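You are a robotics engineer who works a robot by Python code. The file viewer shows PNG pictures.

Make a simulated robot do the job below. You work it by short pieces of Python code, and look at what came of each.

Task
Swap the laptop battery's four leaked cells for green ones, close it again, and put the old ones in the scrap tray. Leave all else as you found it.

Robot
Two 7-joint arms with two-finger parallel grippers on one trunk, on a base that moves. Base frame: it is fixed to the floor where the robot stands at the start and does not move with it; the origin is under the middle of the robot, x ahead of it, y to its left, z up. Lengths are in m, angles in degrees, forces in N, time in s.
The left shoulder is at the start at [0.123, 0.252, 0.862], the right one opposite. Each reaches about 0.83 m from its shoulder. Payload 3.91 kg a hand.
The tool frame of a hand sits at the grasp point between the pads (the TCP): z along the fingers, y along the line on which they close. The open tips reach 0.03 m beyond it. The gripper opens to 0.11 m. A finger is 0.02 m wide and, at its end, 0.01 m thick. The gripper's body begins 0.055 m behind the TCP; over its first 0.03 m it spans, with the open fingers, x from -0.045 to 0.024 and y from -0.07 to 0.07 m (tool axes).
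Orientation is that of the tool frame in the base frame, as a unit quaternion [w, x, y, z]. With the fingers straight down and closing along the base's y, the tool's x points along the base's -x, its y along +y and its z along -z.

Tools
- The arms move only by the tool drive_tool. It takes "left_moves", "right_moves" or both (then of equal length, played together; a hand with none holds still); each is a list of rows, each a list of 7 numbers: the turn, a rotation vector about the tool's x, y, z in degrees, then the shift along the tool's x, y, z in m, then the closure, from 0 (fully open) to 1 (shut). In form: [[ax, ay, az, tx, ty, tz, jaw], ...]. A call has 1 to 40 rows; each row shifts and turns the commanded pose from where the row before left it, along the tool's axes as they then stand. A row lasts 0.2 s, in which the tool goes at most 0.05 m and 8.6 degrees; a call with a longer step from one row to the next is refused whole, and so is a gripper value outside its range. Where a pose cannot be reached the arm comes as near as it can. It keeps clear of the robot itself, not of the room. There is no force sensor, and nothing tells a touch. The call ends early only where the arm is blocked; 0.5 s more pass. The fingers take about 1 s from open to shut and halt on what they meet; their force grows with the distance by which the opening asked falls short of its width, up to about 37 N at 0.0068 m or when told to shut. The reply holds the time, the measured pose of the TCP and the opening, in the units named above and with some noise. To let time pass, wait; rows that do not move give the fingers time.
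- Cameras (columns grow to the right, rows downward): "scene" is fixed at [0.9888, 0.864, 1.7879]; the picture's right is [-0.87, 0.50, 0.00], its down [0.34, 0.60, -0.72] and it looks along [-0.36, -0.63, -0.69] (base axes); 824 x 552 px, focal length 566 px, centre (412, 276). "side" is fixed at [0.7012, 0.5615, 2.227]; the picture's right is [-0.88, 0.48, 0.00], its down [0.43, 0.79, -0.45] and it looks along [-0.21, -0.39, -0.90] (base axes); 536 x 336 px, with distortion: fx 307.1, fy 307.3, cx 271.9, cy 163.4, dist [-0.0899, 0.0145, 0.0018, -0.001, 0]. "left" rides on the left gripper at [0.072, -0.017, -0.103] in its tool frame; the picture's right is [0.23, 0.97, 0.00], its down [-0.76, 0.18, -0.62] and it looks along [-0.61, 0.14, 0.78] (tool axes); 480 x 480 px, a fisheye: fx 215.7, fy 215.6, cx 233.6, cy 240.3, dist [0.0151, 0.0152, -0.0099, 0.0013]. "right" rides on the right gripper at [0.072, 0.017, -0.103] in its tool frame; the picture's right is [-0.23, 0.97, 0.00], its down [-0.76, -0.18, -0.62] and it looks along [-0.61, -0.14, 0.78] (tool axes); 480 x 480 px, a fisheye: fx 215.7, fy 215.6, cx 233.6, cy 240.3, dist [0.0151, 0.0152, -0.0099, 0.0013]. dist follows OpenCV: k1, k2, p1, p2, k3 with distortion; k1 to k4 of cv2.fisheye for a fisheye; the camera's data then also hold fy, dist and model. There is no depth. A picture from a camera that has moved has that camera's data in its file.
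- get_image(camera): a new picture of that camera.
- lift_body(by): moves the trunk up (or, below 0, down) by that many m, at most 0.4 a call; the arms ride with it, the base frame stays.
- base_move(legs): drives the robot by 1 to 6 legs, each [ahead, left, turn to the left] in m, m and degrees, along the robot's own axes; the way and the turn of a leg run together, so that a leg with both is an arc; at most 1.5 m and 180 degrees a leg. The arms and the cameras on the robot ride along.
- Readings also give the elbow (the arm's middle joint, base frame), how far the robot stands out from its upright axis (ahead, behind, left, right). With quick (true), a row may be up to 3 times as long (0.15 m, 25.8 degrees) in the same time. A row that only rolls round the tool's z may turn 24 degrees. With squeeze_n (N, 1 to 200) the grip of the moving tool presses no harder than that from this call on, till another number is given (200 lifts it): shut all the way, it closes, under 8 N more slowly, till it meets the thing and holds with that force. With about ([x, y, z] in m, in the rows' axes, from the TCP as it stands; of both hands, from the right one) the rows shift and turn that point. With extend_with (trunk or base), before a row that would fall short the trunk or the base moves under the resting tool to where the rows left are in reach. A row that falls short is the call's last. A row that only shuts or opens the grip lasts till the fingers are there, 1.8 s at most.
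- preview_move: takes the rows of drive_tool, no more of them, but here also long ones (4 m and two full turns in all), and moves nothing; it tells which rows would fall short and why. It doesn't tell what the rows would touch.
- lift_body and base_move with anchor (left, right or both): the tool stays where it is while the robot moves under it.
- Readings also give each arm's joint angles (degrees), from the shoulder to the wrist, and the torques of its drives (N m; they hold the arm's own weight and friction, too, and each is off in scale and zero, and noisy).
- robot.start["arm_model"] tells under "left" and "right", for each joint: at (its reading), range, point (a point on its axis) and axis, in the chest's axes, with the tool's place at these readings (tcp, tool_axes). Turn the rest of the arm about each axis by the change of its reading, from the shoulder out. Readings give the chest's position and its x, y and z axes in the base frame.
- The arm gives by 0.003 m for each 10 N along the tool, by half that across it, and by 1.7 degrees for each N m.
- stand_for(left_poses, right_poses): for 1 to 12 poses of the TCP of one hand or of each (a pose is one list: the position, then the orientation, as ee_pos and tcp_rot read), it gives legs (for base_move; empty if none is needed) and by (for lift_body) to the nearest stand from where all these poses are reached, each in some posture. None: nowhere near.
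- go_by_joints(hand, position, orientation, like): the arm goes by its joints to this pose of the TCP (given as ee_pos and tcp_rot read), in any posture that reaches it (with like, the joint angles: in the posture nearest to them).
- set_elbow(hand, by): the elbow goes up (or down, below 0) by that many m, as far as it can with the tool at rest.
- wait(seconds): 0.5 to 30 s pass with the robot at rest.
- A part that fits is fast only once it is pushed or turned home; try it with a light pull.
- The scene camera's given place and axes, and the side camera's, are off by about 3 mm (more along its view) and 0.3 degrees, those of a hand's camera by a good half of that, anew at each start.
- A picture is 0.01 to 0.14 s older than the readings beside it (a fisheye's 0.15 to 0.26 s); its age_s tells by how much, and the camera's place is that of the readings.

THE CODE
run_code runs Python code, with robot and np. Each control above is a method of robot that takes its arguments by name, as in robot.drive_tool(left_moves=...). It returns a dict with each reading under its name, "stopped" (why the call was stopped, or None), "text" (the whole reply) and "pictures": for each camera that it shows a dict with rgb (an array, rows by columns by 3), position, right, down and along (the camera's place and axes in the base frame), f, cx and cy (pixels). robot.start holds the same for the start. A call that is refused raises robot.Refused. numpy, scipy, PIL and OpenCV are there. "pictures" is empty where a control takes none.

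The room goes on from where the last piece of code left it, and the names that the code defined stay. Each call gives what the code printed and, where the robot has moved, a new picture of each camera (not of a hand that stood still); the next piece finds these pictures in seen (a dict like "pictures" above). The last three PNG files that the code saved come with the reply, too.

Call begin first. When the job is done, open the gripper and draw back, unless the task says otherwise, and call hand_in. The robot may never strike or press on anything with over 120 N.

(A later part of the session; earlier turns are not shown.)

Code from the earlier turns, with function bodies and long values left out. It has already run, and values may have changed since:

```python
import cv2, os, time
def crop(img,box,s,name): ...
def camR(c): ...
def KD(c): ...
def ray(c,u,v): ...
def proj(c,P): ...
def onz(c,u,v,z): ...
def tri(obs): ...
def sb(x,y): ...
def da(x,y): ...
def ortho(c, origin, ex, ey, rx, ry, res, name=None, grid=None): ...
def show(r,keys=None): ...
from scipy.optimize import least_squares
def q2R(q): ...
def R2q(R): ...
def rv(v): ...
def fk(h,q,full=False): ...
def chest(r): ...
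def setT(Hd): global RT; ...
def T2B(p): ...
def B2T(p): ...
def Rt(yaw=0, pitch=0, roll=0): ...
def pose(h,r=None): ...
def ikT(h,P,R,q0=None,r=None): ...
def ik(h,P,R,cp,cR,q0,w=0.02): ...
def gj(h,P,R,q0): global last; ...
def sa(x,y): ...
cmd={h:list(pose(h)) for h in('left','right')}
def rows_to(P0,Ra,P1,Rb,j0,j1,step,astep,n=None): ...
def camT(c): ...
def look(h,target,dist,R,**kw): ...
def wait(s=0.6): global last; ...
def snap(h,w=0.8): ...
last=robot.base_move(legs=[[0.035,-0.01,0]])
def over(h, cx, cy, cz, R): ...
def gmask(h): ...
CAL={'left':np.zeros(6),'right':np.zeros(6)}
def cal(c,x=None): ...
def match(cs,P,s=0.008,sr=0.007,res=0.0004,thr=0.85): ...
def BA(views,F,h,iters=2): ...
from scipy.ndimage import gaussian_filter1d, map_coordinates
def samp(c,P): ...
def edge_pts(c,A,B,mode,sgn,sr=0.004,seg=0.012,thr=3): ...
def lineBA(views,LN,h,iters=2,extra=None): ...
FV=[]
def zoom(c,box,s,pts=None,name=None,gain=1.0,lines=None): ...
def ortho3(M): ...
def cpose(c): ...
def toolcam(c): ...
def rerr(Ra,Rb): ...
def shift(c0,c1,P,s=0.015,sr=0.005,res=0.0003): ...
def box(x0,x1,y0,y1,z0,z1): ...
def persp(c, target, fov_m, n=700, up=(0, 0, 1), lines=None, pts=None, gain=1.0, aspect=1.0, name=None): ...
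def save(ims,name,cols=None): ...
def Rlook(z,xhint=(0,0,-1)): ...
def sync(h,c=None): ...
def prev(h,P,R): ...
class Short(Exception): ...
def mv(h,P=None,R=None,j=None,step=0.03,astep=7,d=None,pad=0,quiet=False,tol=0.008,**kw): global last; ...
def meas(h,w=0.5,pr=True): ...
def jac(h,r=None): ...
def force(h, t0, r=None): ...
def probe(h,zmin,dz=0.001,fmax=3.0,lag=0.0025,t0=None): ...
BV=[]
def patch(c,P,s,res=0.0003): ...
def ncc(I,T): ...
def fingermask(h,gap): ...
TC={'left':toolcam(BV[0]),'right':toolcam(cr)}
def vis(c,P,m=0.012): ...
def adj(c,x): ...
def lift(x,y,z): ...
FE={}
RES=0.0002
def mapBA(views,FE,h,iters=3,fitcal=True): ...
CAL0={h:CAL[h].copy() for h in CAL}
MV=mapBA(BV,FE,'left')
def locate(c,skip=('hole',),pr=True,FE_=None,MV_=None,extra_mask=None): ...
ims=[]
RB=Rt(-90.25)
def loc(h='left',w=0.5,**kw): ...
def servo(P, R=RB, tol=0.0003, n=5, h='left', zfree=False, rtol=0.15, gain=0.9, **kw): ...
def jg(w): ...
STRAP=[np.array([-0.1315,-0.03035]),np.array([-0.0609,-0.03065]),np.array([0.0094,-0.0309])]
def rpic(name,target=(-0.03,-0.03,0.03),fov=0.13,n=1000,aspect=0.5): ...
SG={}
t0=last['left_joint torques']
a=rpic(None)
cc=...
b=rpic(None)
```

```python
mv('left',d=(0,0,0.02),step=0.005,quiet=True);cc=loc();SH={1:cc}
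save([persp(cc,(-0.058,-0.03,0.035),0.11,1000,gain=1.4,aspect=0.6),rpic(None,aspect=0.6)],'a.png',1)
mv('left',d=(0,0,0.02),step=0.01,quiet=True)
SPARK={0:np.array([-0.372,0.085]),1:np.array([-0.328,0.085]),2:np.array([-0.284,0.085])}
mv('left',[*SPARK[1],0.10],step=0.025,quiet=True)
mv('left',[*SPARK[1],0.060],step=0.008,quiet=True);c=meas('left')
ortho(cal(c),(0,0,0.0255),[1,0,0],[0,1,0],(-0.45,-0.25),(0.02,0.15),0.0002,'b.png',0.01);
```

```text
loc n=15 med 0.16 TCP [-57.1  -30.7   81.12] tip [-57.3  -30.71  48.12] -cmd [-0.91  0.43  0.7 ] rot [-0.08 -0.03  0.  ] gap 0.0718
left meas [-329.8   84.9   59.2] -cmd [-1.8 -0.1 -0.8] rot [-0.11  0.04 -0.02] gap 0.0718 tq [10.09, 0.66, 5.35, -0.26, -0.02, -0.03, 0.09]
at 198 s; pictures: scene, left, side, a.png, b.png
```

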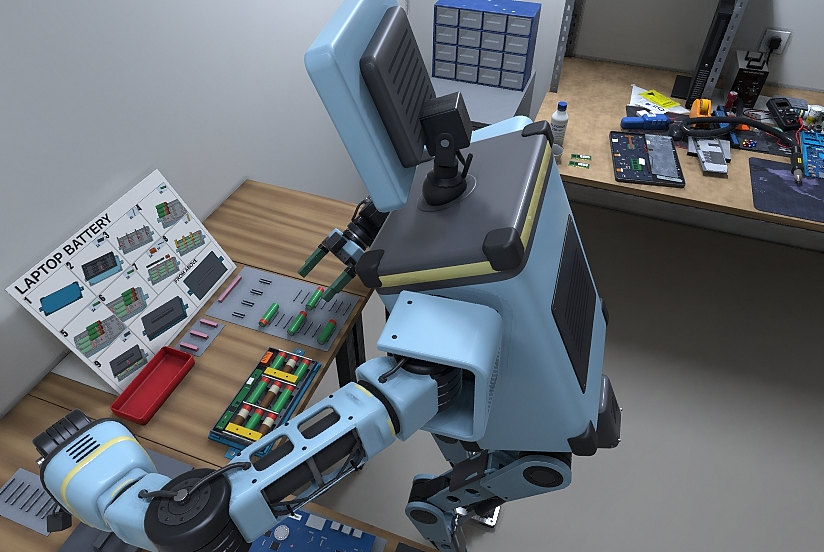

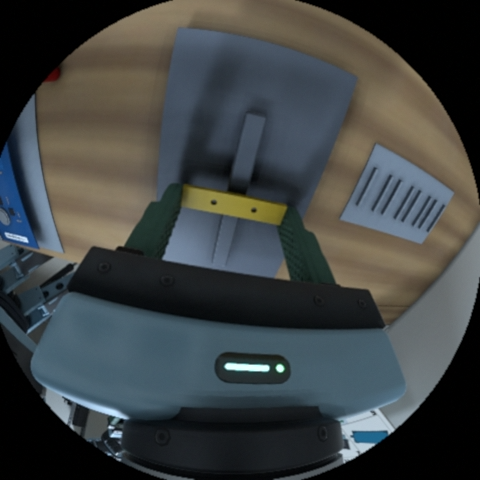

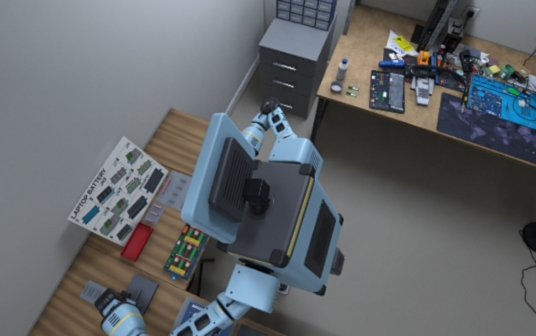

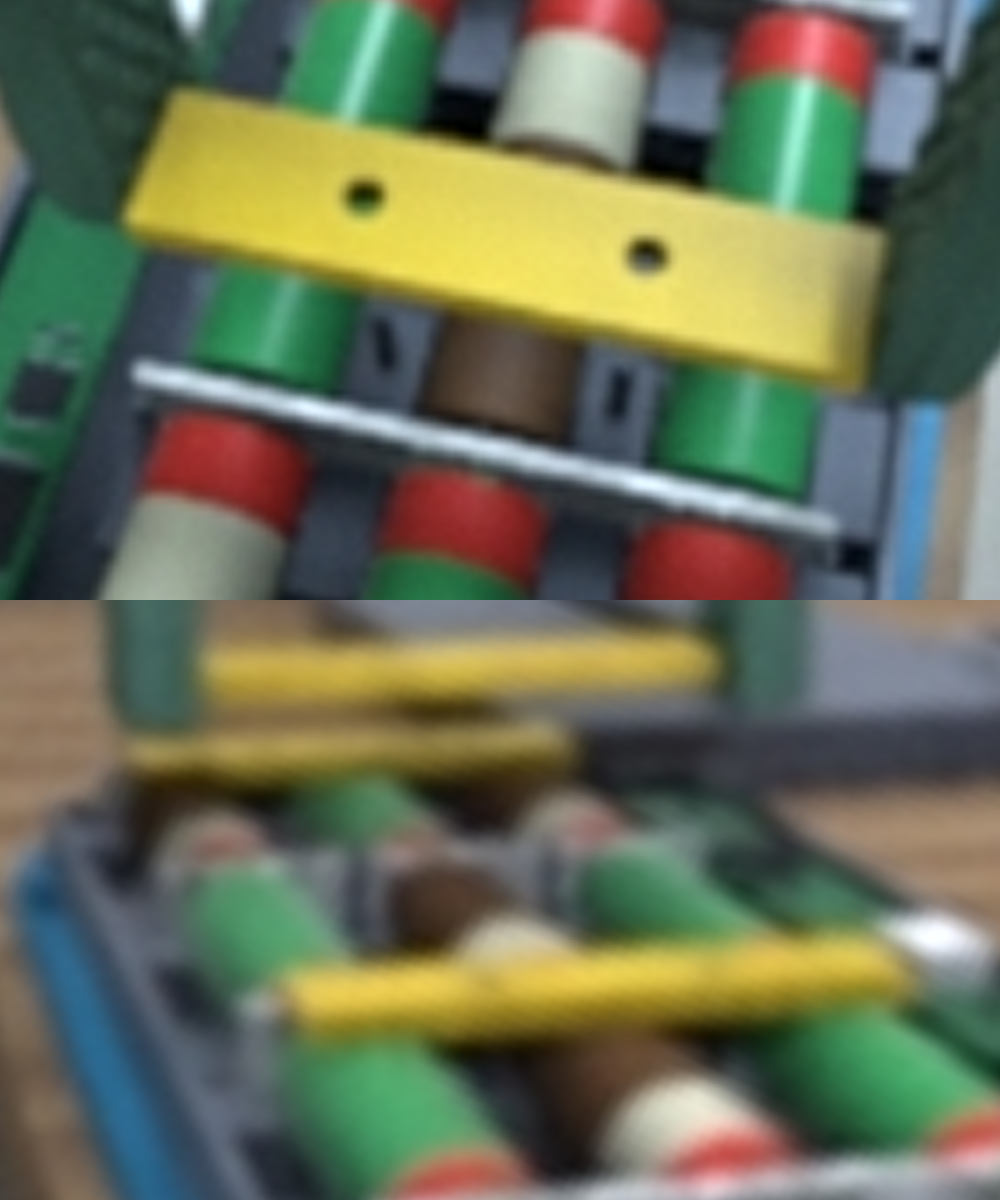

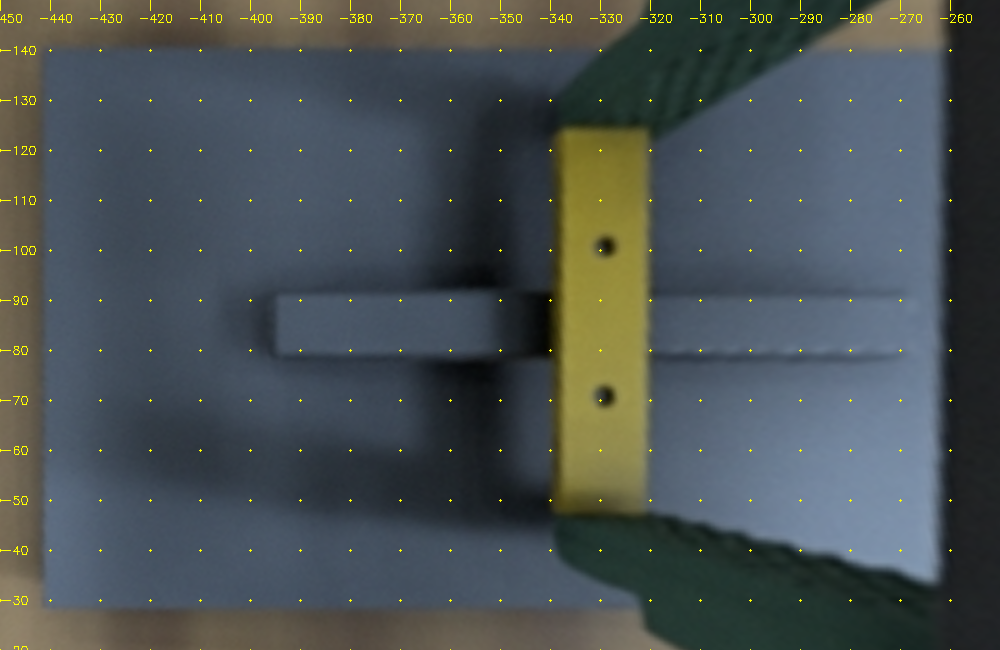

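```python
mv('left',[*SPARK[1],0.056],step=0.002,quiet=True);c=meas('left')
c=probe('left',0.049,0.001,1.2)
SP={1:c}
mv('left',d=(0,0,0.0007),quiet=True)
mv('left',j=jg(0.082),quiet=True);c=meas('left')
mv('left',d=(0,0,0.03),step=0.008,quiet=True);c2=meas('left')
save([ortho(cal(x),(0,0,0.0285),[1,0,0],[0,1,0],(-0.41,-0.28),(0.03,0.14),0.0002,None,0.01) for x in (c,c2)],'a.png')
```

```text
left meas [-328.5   83.8   54.5] -cmd [-0.5 -1.2 -1.5] rot [-0.16 -0.1  -0.05] gap 0.0718 tq [10.36, 0.98, 5.34, -0.28, -0.03, -0.03, 0.11]
cmd z 55.0 meas [-328.9   85.1   53.6] F [-0.7 -1.3  1.7]
left meas [-328.8   84.9   54.7] -cmd [-0.8 -0.1 -1. ] rot [-0.21  0.06 -0.04] gap 0.0814 tq [10.04, 0.85, 5.24, -0.34, -0.03, -0.01, 0.08]
left meas [-329.5   84.    83.3] -cmd [-1.5 -1.  -2.4] rot [-0.08 -0.08 -0.03] gap 0.0814 tq [9.75, -0.13, 5.54, -0.28, -0.06, 0.01, 0.08]
at 203 s; pictures: scene, left, side, a.png
```

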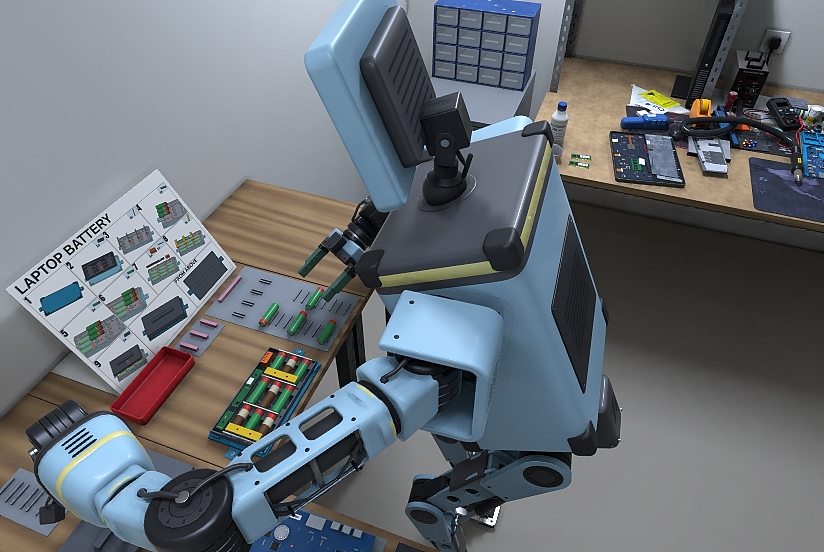

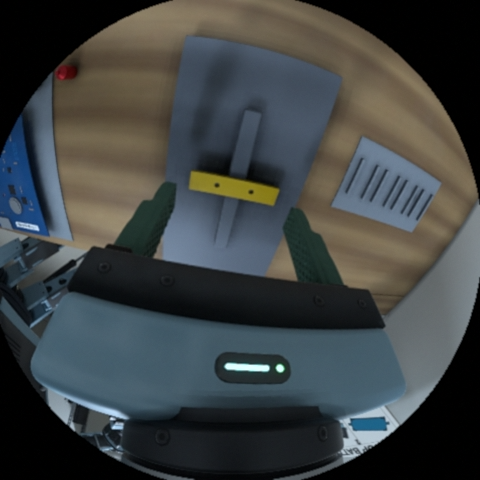

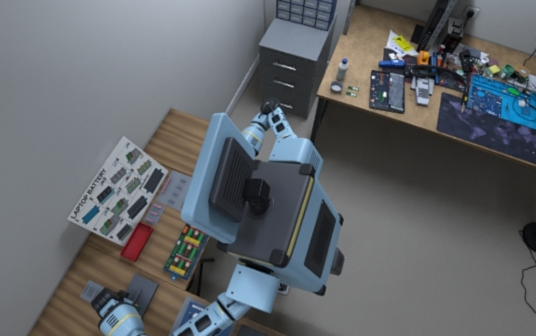

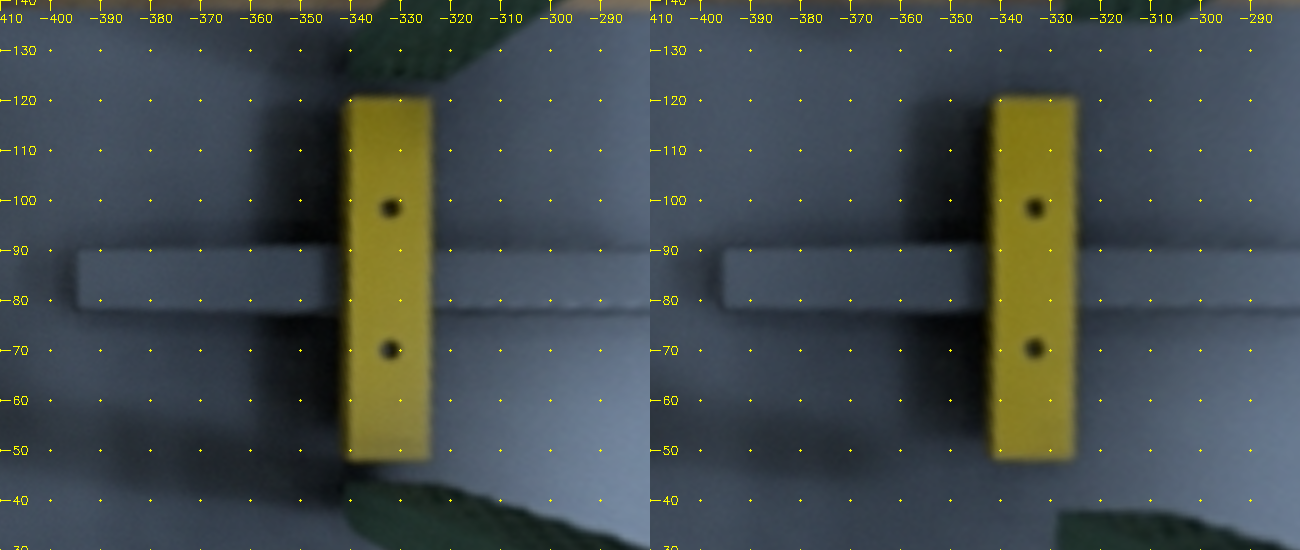

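```python
def take_strap(i):
    x,y=STRAP[i]+[0.003,0]
    mv('left',[cmd['left'][0][0],cmd['left'][0][1],0.10],quiet=True)
    mv('left',[x,y,0.09],j=jg(0.081),step=0.03,quiet=True)
    mv('left',[x,y,0.066],step=0.005,quiet=True)
    servo([x,y,0.066],tol=0.0005,rtol=0.6,n=2,gain=0.7)
    mv('left',d=(0,0,-0.0103),step=0.002,quiet=True)
    servo([x,y,0.0557],tol=0.0006,rtol=0.6,n=2,gain=0.6)
    mv('left',j=1.0,squeeze_n=20,quiet=True)
    SG[i]=loc();t0=last['left_joint torques']
    assert 0.069<last['left_finger_gap']<0.074
    for k in range(2):
        mv('left',d=(0,0,0.002),quiet=True);cc=loc();F=force('left',t0);print('F',F.round(1));assert F[2]>-8
    mv('left',d=(0,0,0.02),step=0.005,quiet=True);SH[i]=loc()
    return SH[i]
def park_strap(i):
    mv('left',[cmd['left'][0][0],cmd['left'][0][1],0.10],step=0.01,quiet=True)
    mv('left',[*SPARK[i],0.10],step=0.025,quiet=True)
    mv('left',[*SPARK[i],0.062],step=0.008,quiet=True)
    mv('left',[*SPARK[i],0.057],step=0.002,quiet=True);c=meas('left')
    SP[i]=probe('left',0.051,0.001,1.2)
    mv('left',d=(0,0,0.0007),quiet=True)
    mv('left',j=jg(0.082),quiet=True);c=meas('left')
    mv('left',d=(0,0,0.03),step=0.008,quiet=True);c2=meas('left')
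    ortho(cal(c2),(0,0,0.0285),[1,0,0],[0,1,0],(-0.41,-0.25),(0.03,0.14),0.0002,'a.png',0.01)
cc=take_strap(0)
persp(cc,(*STRAP[0],0.035),0.11,1000,gain=1.4,aspect=0.6,name='b.png');
```

```text
tip [-129.89  -30.03   34.6 ] err [ 1.39 -0.32  1.4 ] rot [ 0.02 -0.42  0.49]
  tip [-128.69  -29.43   35.35] err [ 0.19 -0.92  0.65] rot [ 0.05 -0.42  0.37]
  tip [-128.42  -30.5    35.43] err [-0.08  0.15  0.57] rot [ 0.05 -0.28  0.42]
few features ['tabL1', 'tabL2']
  tip [-129.6   -30.92   26.65] err [ 1.1   0.57 -0.95] rot [-0.02 -0.36  0.44]
few features ['tabL1', 'tabL2']
  tip [-127.51  -31.     26.7 ] err [-0.99  0.65 -1.  ] rot [-0.02 -0.32  0.43]
few features ['tabL1', 'tabL2']
  tip [-127.92  -30.48   26.96] err [-0.58  0.13 -1.26] rot [-0.02 -0.34  0.44]
few features ['tabL1', 'tabL2']
few features ['tabL1', 'tabL2']
F [-0.5 -0.3  0.4]
few features ['tabL1', 'tabL2']
F [-0.7 -1.2  0.7]
loc n=6 med 0.10 TCP [-129.6   -29.24   79.62] tip [-129.74  -29.3    46.62] -cmd [-2.26  1.25 -0.35] rot [-0.18 -0.11 -0.03] gap 0.0716
at 219 s; pictures: scene, left, side, b.png
```

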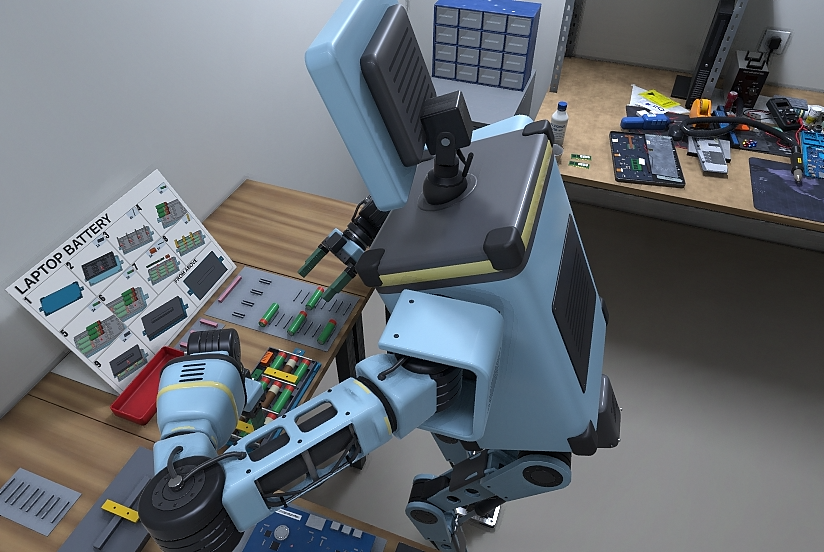

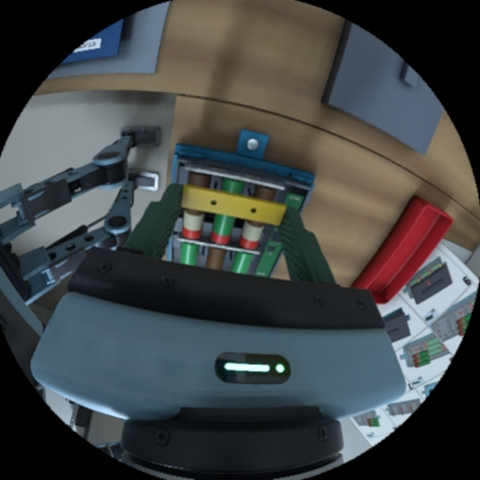

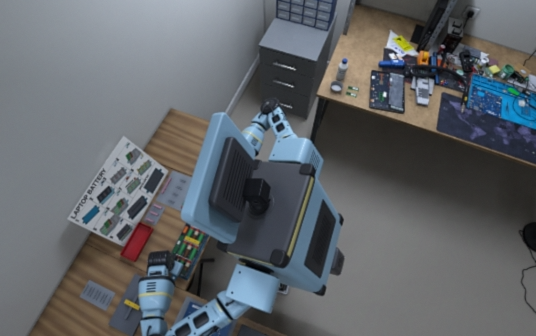

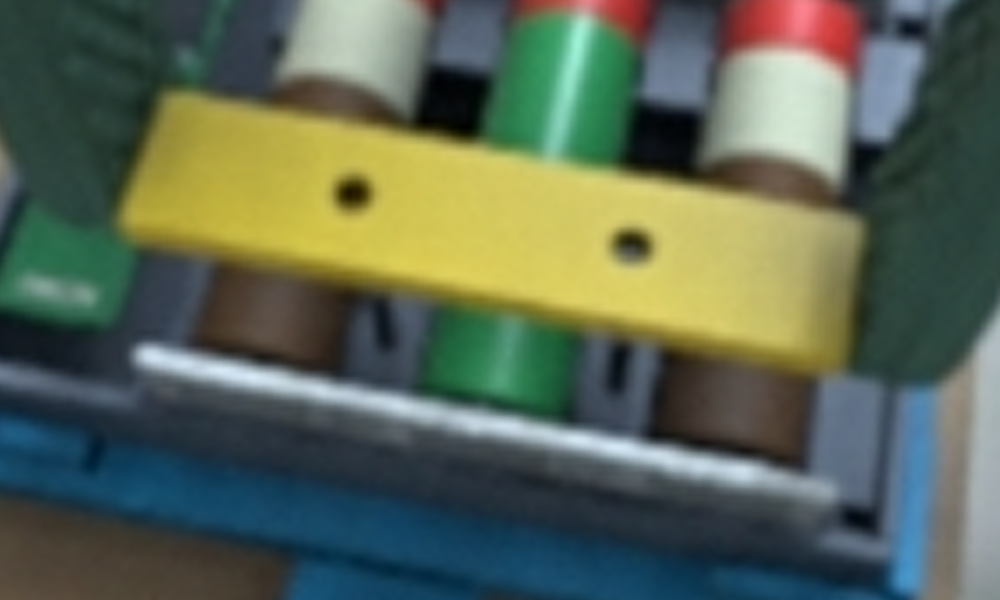

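```python
park_strap(0)
cc=take_strap(2)
persp(cc,(*STRAP[2],0.035),0.11,1000,gain=1.4,aspect=0.6,name='b.png');
```

```text
left meas [-373.2   84.9   54.5] -cmd [-1.2 -0.1 -2.5] rot [-0.01 -0.05 -0.04] gap 0.0716 tq [9.11, 1.06, 4.51, -0.23, 0.05, -0.12, 0.11]
cmd z 56.0 meas [-372.8   85.3   56.2] F [ 0.9 -0.9  0.8]
cmd z 55.0 meas [-372.7   84.6   55.2] F [-0.1 -0.2  1.9]
left meas [-372.8   84.9   54.3] -cmd [-0.8 -0.1 -1.4] rot [-0.05  0.02  0.07] gap 0.0814 tq [9.96, 0.25, 5.25, -0.38, -0.05, -0.01, 0.09]
left meas [-374.    84.3   83.5] -cmd [-2.  -0.7 -2.2] rot [-0.05  0.07  0.06] gap 0.0814 tq [9.36, -0.25, 5.33, -0.45, -0.05, 0.01, 0.09]
  tip [ 11.35 -31.89  35.48] err [1.05 0.99 0.52] rot [-0.   -0.37  0.4 ]
  tip [ 11.87 -30.55  36.62] err [ 0.53 -0.35 -0.62] rot [ 0.04 -0.44  0.41]
  tip [ 11.95 -30.61  35.6 ] err [ 0.45 -0.29  0.4 ] rot [ 0.11 -0.38  0.42]
  tip [ 13.17 -30.99  25.44] err [-0.77  0.09  0.26] rot [ 0.01 -0.4   0.43]
  tip [ 12.26 -31.35  25.31] err [0.14 0.45 0.39] rot [ 0.01 -0.45  0.43]
loc n=10 med 0.12 TCP [ 12.45 -31.4   55.29] tip [ 12.2  -31.4   22.29] -cmd [-0.58 -1.   -0.5 ] rot [-0.07  0.08 -0.03] gap 0.0716
loc n=10 med 0.13 TCP [ 12.35 -31.22  57.46] tip [ 12.15 -31.25  24.46] -cmd [-0.68 -0.83 -0.33] rot [-0.11 -0.01  0.02] gap 0.0716
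F [-0.  -0.1  0.1]
loc n=11 med 0.17 TCP [ 12.43 -31.21  59.43] tip [ 12.16 -31.24  26.43] -cmd [-0.61 -0.81 -0.36] rot [-0.12  0.1   0.03] gap 0.0716
F [-0.3 -0.4  0.5]
loc n=13 med 0.13 TCP [ 11.75 -30.64  78.9 ] tip [ 11.52 -30.66  45.9 ] -cmd [-1.29 -0.24 -0.89] rot [-0.11  0.03  0.1 ] gap 0.0716
at 246 s; pictures: scene, left, side, a.png, b.png
```

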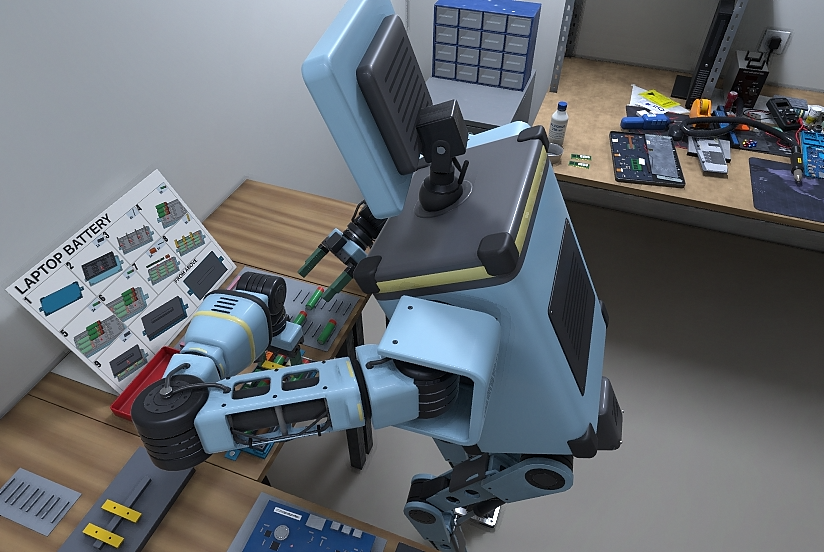

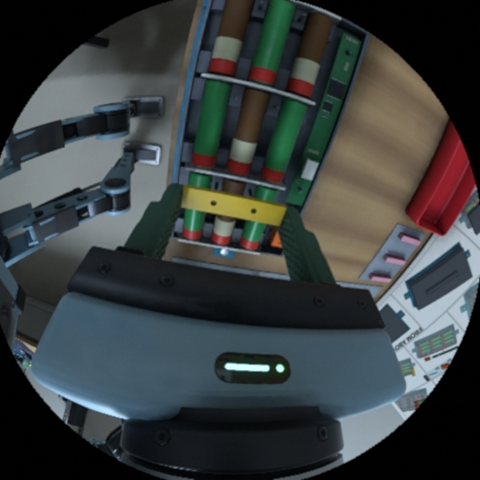

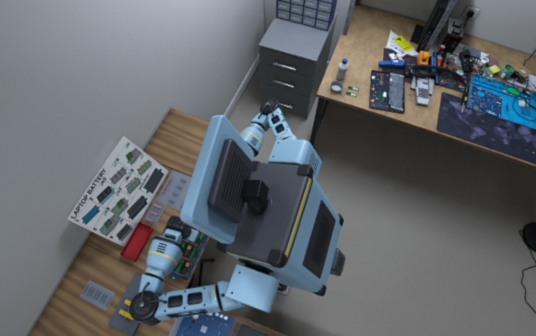

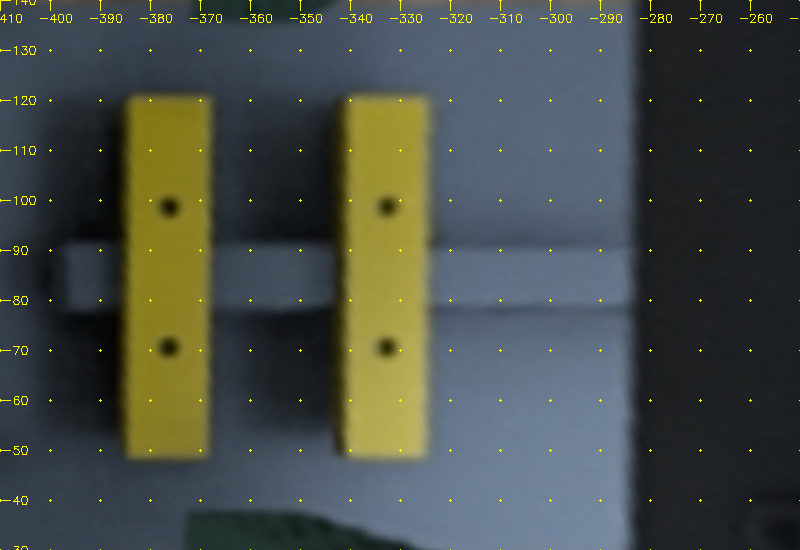

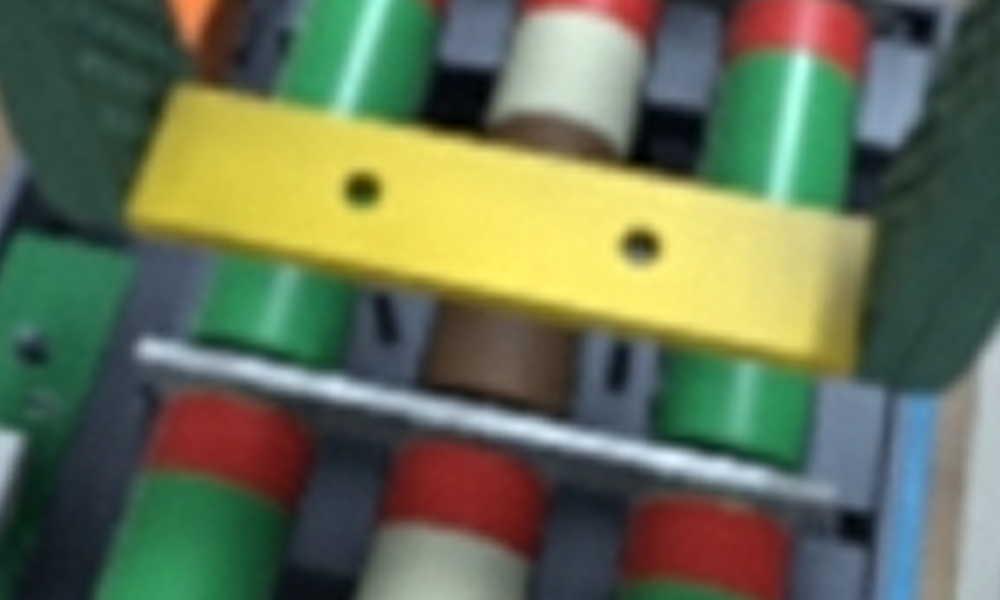

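```python
park_strap(2)
mv('left',d=(0,0,0.02),quiet=True)
BV2=[]
for (x,y,z,yaw,pit) in [(-0.21,-0.045,0.175,-90,0),(-0.17,-0.01,0.19,-90,0),(-0.16,-0.06,0.175,-90,0),(-0.10,-0.045,0.175,-90,0),(-0.04,-0.045,0.175,-90,0),(0.03,-0.03,0.175,-90,0),(-0.035,-0.03,0.175,0,0),(-0.11,-0.03,0.175,0,0)]:
    R_=Rt(yaw,pit);P=over('left',x,y,z,R_)
    mv('left',P+([0,0,0.02] if not BV2 else 0),R_,j=0,quiet=True)
    if not BV2: mv('left',P,quiet=True)
    BV2.append(meas('left',0.8,pr=False))
L2=[locate(c) for c in BV2]
ortho(L2[6],(0,0,0.019),[1,0,0],[0,1,0],(-0.165,0.095),(-0.095,0.05),0.0002,'b.png',0.01)
ortho(L2[0],(0,0,0.019),[1,0,0],[0,1,0],(-0.22,0.0),(-0.11,0.06),0.0002,'c.png',0.01);
```

```text
left meas [-284.3   83.2   55.2] -cmd [-0.3 -1.8 -1.8] rot [-0.06  0.06 -0.05] gap 0.0716 tq [10.33, 0.21, 5.42, -0.08, -0.02, -0.02, 0.1]
cmd z 56.0 meas [-284.3   83.3   55.3] F [0.3 0.3 0.1]
cmd z 55.0 meas [-284.4   83.2   54.9] F [ 0.1 -0.6  2.4]
left meas [-285.6   83.6   51.8] -cmd [-1.6 -1.4 -3.9] rot [ 0.06  0.05 -0.01] gap 0.0815 tq [10.06, 0.33, 5.3, -0.01, -0.02, -0.03, 0.09]
left meas [-286.1   84.3   83.4] -cmd [-2.1 -0.7 -2.3] rot [0.02 0.04 0.07] gap 0.0815 tq [9.91, 0.17, 5.62, -0.21, -0.04, 0.0, 0.08]
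loc n=9 med 0.10 TCP [-139.94  -28.42   71.91] tip [-139.91  -28.5    38.91] -cmd [-1.94 -0.42 -0.09] rot [-0.14 -0.06 -0.03] gap 0.1098
loc n=10 med 0.12 TCP [-101.59    5.32   86.14] tip [-101.56    5.26   53.14] -cmd [-3.59 -1.68 -0.86] rot [-0.11 -0.06 -0.02] gap 0.1098
loc n=11 med 0.05 TCP [-89.7  -46.19  71.43] tip [-89.66 -46.29  38.43] -cmd [-1.7  -3.19 -0.57] rot [-0.17 -0.06 -0.01] gap 0.1098
loc n=18 med 0.16 TCP [-28.35 -30.06  70.61] tip [-28.27 -30.13  37.61] -cmd [-0.35 -2.06 -1.39] rot [-0.13 -0.13 -0.06] gap 0.1098
loc n=19 med 0.14 TCP [ 30.67 -28.72  68.67] tip [ 30.76 -28.8   35.67] -cmd [-1.33 -0.72 -3.33] rot [-0.13 -0.14 -0.06] gap 0.1098
loc n=13 med 0.15 TCP [ 97.73 -11.4   71.57] tip [ 97.8  -11.48  38.57] -cmd [-4.27  1.6  -0.43] rot [-0.14 -0.12 -0.12] gap 0.1098
loc n=25 med 0.09 TCP [-52.61  40.18  71.24] tip [-52.6   40.17  38.24] -cmd [-0.61 -1.82 -0.76] rot [-0.02 -0.01  0.1 ] gap 0.1098
loc n=19 med 0.16 TCP [-128.53   42.31   71.25] tip [-128.55   42.31   38.25] -cmd [-1.53  0.31 -0.75] rot [-0.01  0.04  0.15] gap 0.1098
at 276 s; pictures: scene, left, side, a.png, b.png, c.png
```

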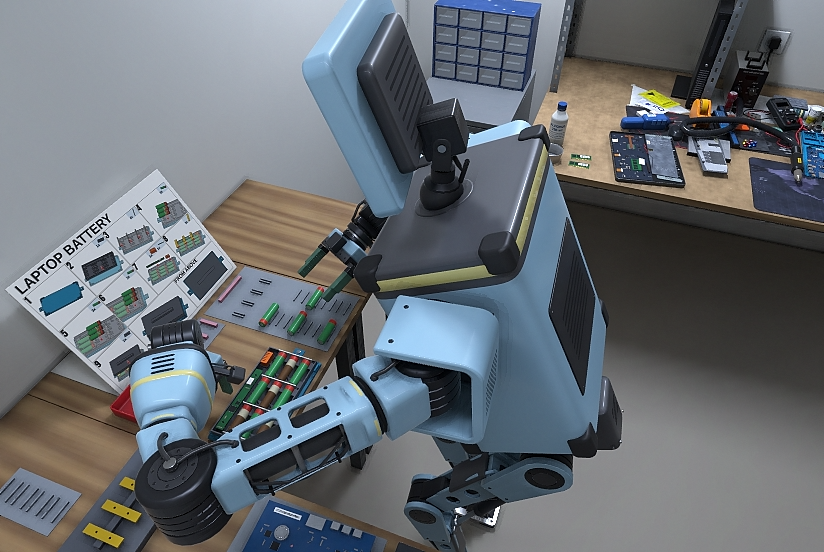

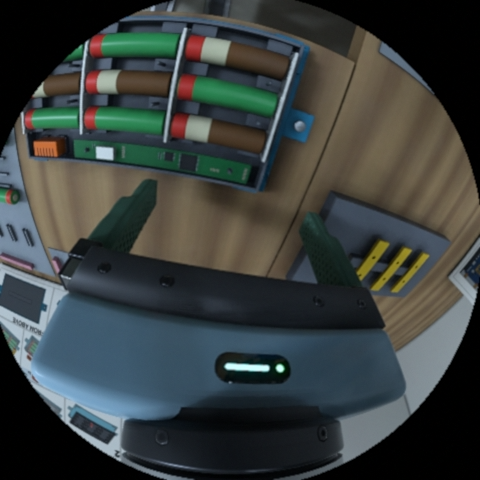

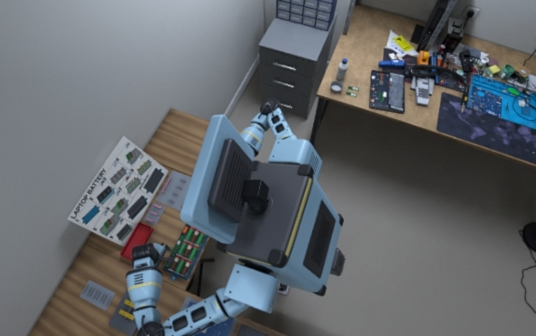

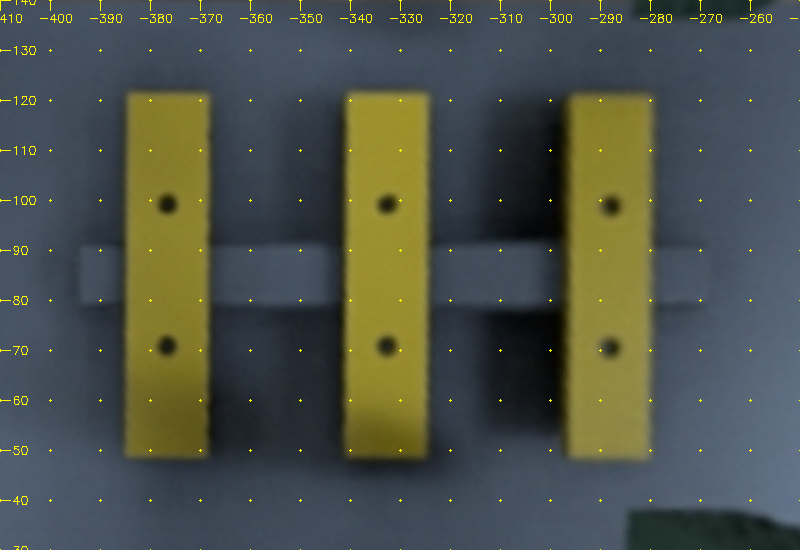

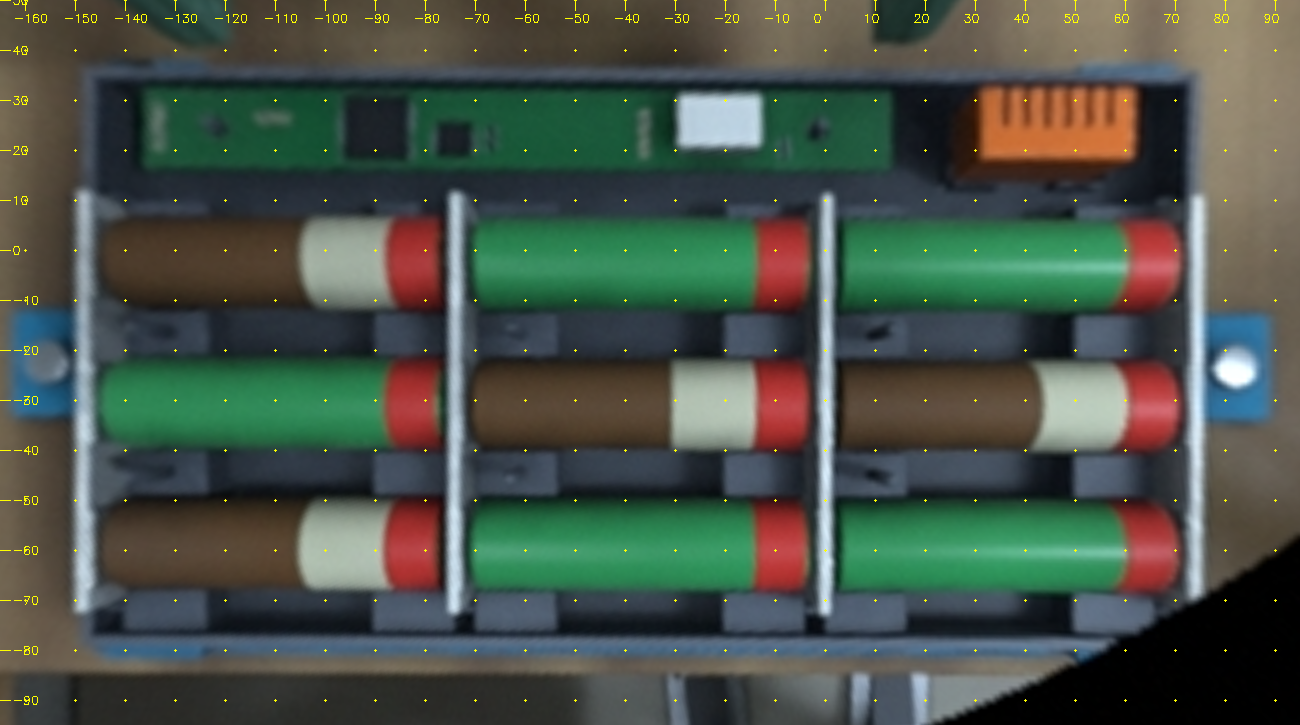

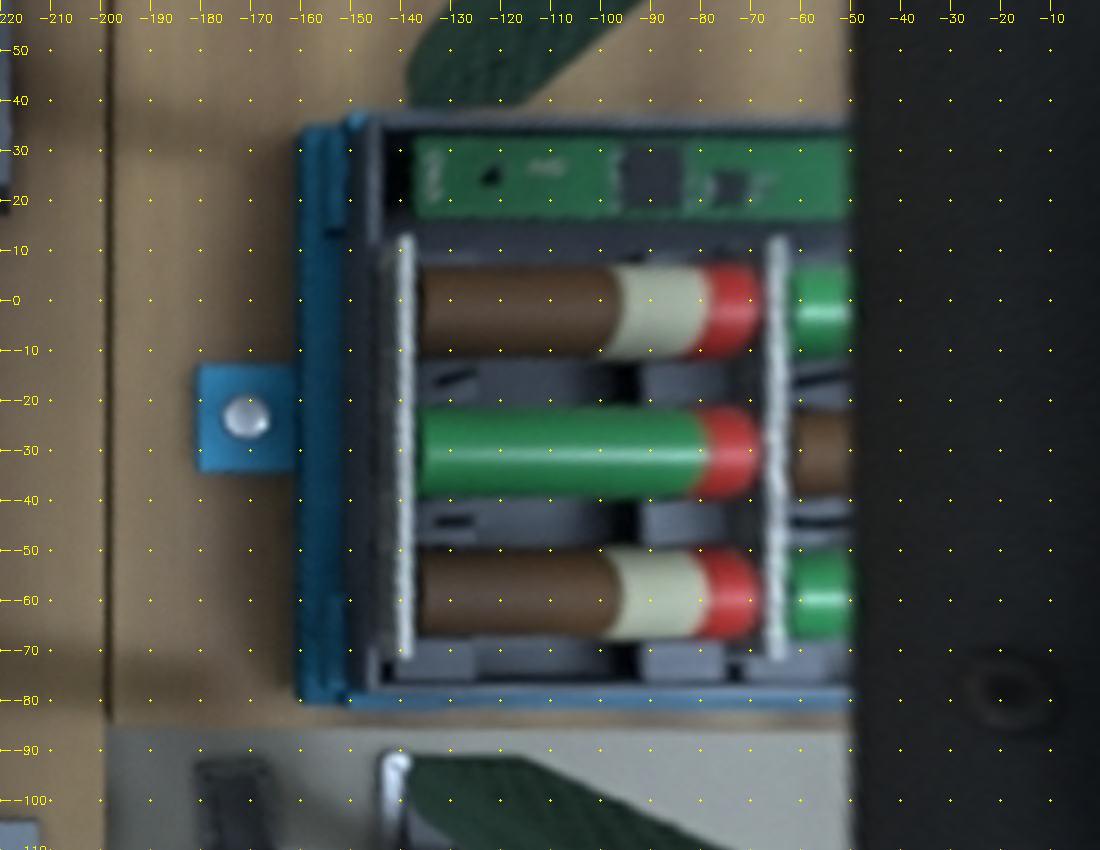

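```python
c0=L2[0]
def lift(x,y,z,cb=c0,z0=0.019):
    d=np.array([x/1000,y/1000,z0])-cb['position'];return cb['position']+d*(z-cb['position'][2])/d[2]
old={k:v[0].copy() for k,v in FE.items()}
for k,(x,y,z,s) in {'jL1':(-159.5,34.5,0.002,0.005),'jL2':(-161,-80.5,0.002,0.004),'jL3':(-154,14,0.008,0.004),'screwL':(-171,-23.5,0.004,0.007),'sh1':(-144,-75.5,0.018,0.004),'sh2':(-144,34,0.018,0.004),'dot2':(-122,24.7,0.02,0.004),
   'pcbL':(-136.5,16.5,0.018,0.003),'g1':(-161,-12.8,0.002,0.004),'g2':(-161,-34.3,0.002,0.004),'bk0':(-125,-74,0.018,0.003)}.items(): FE[k]=[lift(x,y,z),s]
for k,P in {'m1':(-0.0895,-0.0165,0.018),'m2':(-0.0895,-0.0445,0.018),'m3':(-0.0195,-0.0167,0.018),'m4':(-0.0195,-0.0447,0.018)}.items(): pass
CAL0['left']=CAL['left'].copy()
MVa=mapBA(BV+BV2,FE,'left',iters=2,fitcal=True)
print(np.median([FE[k][0]-old[k] for k in old],0)*1000)
```

```text
624 rms px 0.43604823114687946 med 0.10578372594808627 [ 0.7178 -0.8128 -1.3526] [-0.0016  0.0186  0.1078]
610 rms px 0.24477899785369656 med 0.10600423262079062 [ 0.7872 -0.8509 -1.3814] [-0.0104  0.0011  0.0942]
hole00 0 [-131.5   -16.95   30.98]
hole01 0 [-131.85  -44.86   31.21]
hole10 0 [-60.95 -16.2   31.16]
hole11 0 [-60.69 -44.36  31.11]
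hole20 0 [  9.05 -15.47  31.42]
hole21 0 [ 10.7  -45.44  31.38]
white 10 [-23.44  25.81  24.12]
chip 12 [-90.89  23.2   19.33]
chip2 13 [-74.7   21.25  19.35]
t1 11 [-111.79   24.96   19.37]
t2 11 [-135.74   20.     19.03]
t3 14 [-38.82  24.24  19.09]
dot 3 [-2.88 26.46 18.51]
pcbR 6 [12.26 18.07 18.38]
conn 6 [42.57 23.68 21.05]
tabR1 7 [102.2  -10.12   2.47]
tabR2 7 [102.3  -34.16   2.23]
tabL1 8 [-176.64   -9.12    1.71]
tabL2 8 [-177.19  -33.3     1.79]
e0 11 [-144.      8.71   27.07]
e1 13 [-70.39   9.92  26.79]
e2 12 [-2.13 10.96 27.12]
e3 7 [68.34  8.85 27.08]
f0 3 [-141.64  -70.88   26.43]
f1 6 [-72.35 -70.52  26.96]
f2 6 [ -1.53 -70.55  27.02]
f3 4 [ 67.46 -70.    27.25]
b0 11 [-122.73  -74.63   17.7 ]
b1 12 [-89.69 -74.    18.32]
b2 12 [-53.57 -75.54  17.71]
b3 11 [-19.81 -74.09  18.15]
b4 9 [ 16.81 -75.44  17.93]
b5 5 [ 50.38 -74.69  18.47]
jL1 5 [-155.45   41.22    3.41]
jL2 6 [-155.81  -83.72    6.32]
jL3 4 [-146.83   11.67   26.75]
screwL 6 [-166.25  -21.41    2.42]
sh1 7 [-144.03  -76.18   20.31]
sh2 7 [-144.79   32.34   20.97]
dot2 0 [-122.58   24.25   20.  ]
pcbL 7 [-137.8    15.69   18.41]
g1 7 [-156.62  -10.25    4.3 ]
g2 7 [-155.66  -33.48    5.85]
bk0 11 [-124.83  -73.85   17.81]
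[[ 0.37 -0.53  0.26 -0.34 -0.32 -1.22]
 [-0.5   0.59  0.15  0.15  0.21  0.11]
 [ 1.01 -0.66  0.57 -0.11 -0.14 -0.52]
 [-0.1   0.03 -0.09 -0.14 -0.18 -0.35]
 [ 0.64 -0.29 -0.48 -0.01  0.3  -0.34]
 [-0.65  0.28  0.33 -0.06  1.16  0.1 ]
 [-0.24  0.14 -0.2   0.15 -0.15 -0.44]
 [ 0.49  0.48 -0.04  0.24 -0.18  0.37]
 [-0.38  0.36 -0.65  0.3   0.07 -0.03]
 [ 0.02 -0.65  0.51 -0.18  0.09 -0.42]
 [ 0.    0.47  0.17  0.13  0.1   1.15]
 [ 0.33 -0.    0.35 -0.03 -0.09  1.63]
 [-0.06  0.41 -0.33  0.17  0.04 -0.02]
 [ 0.14 -0.21 -0.77 -0.01 -1.21 -0.33]
 [-1.28 -0.59  0.04 -0.19  0.33  0.66]]
[-0.1847  0.1297  0.    ]
at 276 s; pictures: none, as the robot has not moved
```

```python
MV=MVa[7:]+MVa[:0]
for k in [k for k in FE if k.startswith('hole')]+['dot','dot2','conn','jL3','jL1']: FE.pop(k)
TC['left']=toolcam(BV[0])
def blob(c,P,ex=(1,0,0),ey=(0,1,0),rad=0.0035,res=0.0001):
    P=np.array(P,float);ex=np.array(ex,float);ey=np.array(ey,float)
    for it in range(3):
        g=np.arange(-rad,rad+res/2,res);X,Y=np.meshgrid(g,g)
        I=samp(c,P+X[...,None]*ex+Y[...,None]*ey);s=I[...,0]-I[...,2]
        m=(X**2+Y**2)<rad**2;ring=m&((X**2+Y**2)>(0.8*rad)**2);bg=np.median(s[ring])
        w=np.clip((0.85*bg-s)/(0.35*bg),0,1)*m
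        P=P+(w*X).sum()/w.sum()*ex+(w*Y).sum()/w.sum()*ey
    return P,2*np.sqrt(w.sum()*res**2/np.pi)
PIN={}
for i in range(3):
    for k,dy in enumerate((0.014,-0.014)):
        P0=np.array([*(STRAP[i]+[0,dy]),0.0312]);o=[];ds=[]
        for c in MVa[:7]:
            if vis(c,P0,0.004): P,dd=blob(c,P0);o.append((c,*proj(c,P)[0]));ds.append(dd)
        P,e=tri(o);PIN[i,k]=P;print(i,k,(P*1000).round(2),len(o),np.abs(e).max(),np.mean(ds).round(4))
def holes_in_hand(c,z=0.0242,x=0.0033):
    t=TC['left'].copy();t['rgb']=c['rgb']
    return np.array([blob(t,blob(t,(x,y,z),rad=0.005)[0])[0] for y in(0.014,-0.014)])
for i in range(3):
    for c in(SG[i],SH[i]):
        hh=holes_in_hand(c);print(i,(hh*1000).round(2).ravel(),'mid',(hh.mean(0)*1000).round(2),'sp',np.linalg.norm(hh[0]-hh[1]).round(5))
```

```text
0 0 [-131.49  -16.5    31.09] 5 0.2 0.0034
0 1 [-131.56  -44.47   31.26] 5 0.2 0.0035
1 0 [-61.   -16.82  31.03] 7 0.2 0.0038
1 1 [-61.13 -44.84  30.9 ] 7 0.3 0.0038
2 0 [  9.45 -17.24  31.13] 7 0.2 0.0037
2 1 [  9.28 -45.25  31.02] 7 0.2 0.0037
0 [  3.53  13.9   24.2    3.43 -14.07  24.2 ] mid [ 3.48 -0.08 24.2 ] sp 0.02797
0 [  3.47  13.88  24.2    3.66 -14.06  24.2 ] mid [ 3.57 -0.09 24.2 ] sp 0.02795
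1 [  3.71  14.11  24.2    3.54 -13.89  24.2 ] mid [ 3.62  0.11 24.2 ] sp 0.02799
1 [  3.88  14.03  24.2    3.78 -14.01  24.2 ] mid [ 3.83  0.01 24.2 ] sp 0.02803
2 [  3.14  14.08  24.2    3.05 -14.07  24.2 ] mid [ 3.1   0.01 24.2 ] sp 0.02816
2 [  3.31  13.95  24.2    3.31 -14.06  24.2 ] mid [ 3.31 -0.05 24.2 ] sp 0.028
at 276 s; pictures: none, as the robot has not moved
```

```python
def cell_edges(c,x0,x1,y,z,r=0.009,mode='g'):
    # silhouette edges of a cylinder along X, returned as points on the plane z
    out=[]
    cam=c['position'];dy=y-cam[1];dz=z-cam[2];Dd=np.hypot(dy,dz);a0=np.arctan2(dy,-dz);da=np.arcsin(r/Dd)
    for s in(-1,1):
        ye=cam[1]+(cam[2]-z)*np.tan(a0+s*da)
        if not vis(c,((x0+x1)/2,ye,z),0.004): out.append(None);continue
        g=np.arange(-0.004,0.004,0.00005);xs=np.linspace(x0,x1,30)
        P=np.stack([xs[:,None]+0*g,ye+g+0*xs[:,None],z+0*xs[:,None]+0*g],-1)
        I=samp(c,P).mean(0);sig={'g':I[:,1]-I[:,0],'b':I[:,0]-I[:,2],'r':I[:,0]-I[:,1],'l':I.mean(1)}[mode]
        d=gaussian_filter1d(sig,8,order=1)*(-s);i=25+d[25:-25].argmax();out.append(ye+g[i])
    return out
def fit_cell(cs,x0,x1,y,z,mode='g'):
    A=[];b=[]
    for c in cs:
        for s,ye in zip((-1,1),cell_edges(c,x0,x1,y,z,mode=mode)):
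            if ye is None: continue
            d=np.array([ye,z])-c['position'][1:];d/=np.linalg.norm(d);n=np.array([-d[1],d[0]])
            A.append([n[0],n[1],s]);b.append(n@[ye,z])
    A=np.array(A);b=np.array(b);A2=np.vstack([A,[0,0.1,0]]);b2=np.r_[b,0.1*z]
    x=np.linalg.lstsq(A2,b2,rcond=None)[0];return x,len(b),np.abs(A@x-b).max()
CX=[-0.107,-0.0366,0.0338];CY=[-0.0306,-0.03097,-0.03137]
for i in range(3):
    for k,dy in enumerate((0.028,0,-0.028)):
        x,n,e=fit_cell(MVa,CX[i]+0.024,CX[i]+0.029,CY[i]+dy,0.019,'r');print(i,k,'red band',(x*1000).round(2),n,(e*1000).round(2),end=' | ')
        leak=(i,k) in[(0,0),(0,2),(1,1),(2,1)]
        x,n,e=fit_cell(MVa,CX[i]-0.012,CX[i]+0.002,CY[i]+dy,0.019,'b' if leak else 'g');print('body',(x*1000).round(2),n,(e*1000).round(2))
mv('left',[CX[1],CY[1],0.09],RB,quiet=True)
for w in (0.025,0.0195,0.019,0.0185,0.0195,0.016,0.0188):
    t=last['time'];mv('left',j=jg(w),quiet=True,squeeze_n=200);print(w,last['left_finger_gap'],last['time']-t,end=' ; ');wait(0.5);print(last['left_finger_gap'])
```

```text
0 0 red band [-2.78 19.16  8.93] 28 0.7 | body [-2.55 18.71  8.71] 22 0.13
0 1 red band [-30.76  19.05   8.97] 28 0.73 | body [-30.68  19.25   8.41] 23 0.16
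0 2 red band [-58.79  19.08   8.88] 25 0.46 | body [-58.6   18.49   8.77] 24 0.32
1 0 red band [-3.15 19.2   8.95] 24 0.42 | body [-2.98 19.22  8.49] 27 0.54
1 1 red band [-31.14  18.62   8.93] 24 0.31 | body [-30.9  18.4   8.7] 26 0.26
1 2 red band [-59.25  18.56   8.87] 22 0.25 | body [-59.14  19.26   8.4 ] 25 0.84
2 0 red band [-3.68 20.73  9.12] 17 1.12 | body [-3.54 19.98  8.3 ] 22 0.5
2 1 red band [-31.51  19.98   8.97] 15 0.58 | body [-31.27  17.93   8.7 ] 21 0.27
2 2 red band [-59.56  18.88   8.94] 12 0.43 | body [-59.53  18.99   8.4 ] 19 0.39
0.025 0.0247 1.1999999999999886 ; 0.0247
0.0195 0.0199 0.6000000000000227 ; 0.0199
0.019 0.0199 0.2999999999999545 ; 0.0199
0.0185 0.0187 0.8000000000000114 ; 0.0187
0.0195 0.0187 0.4000000000000341 ; 0.0187
0.016 0.0159 0.6999999999999886 ; 0.0159
0.0188 0.0188 0.4000000000000341 ; 0.0188
at 287 s; pictures: scene, left, side
```

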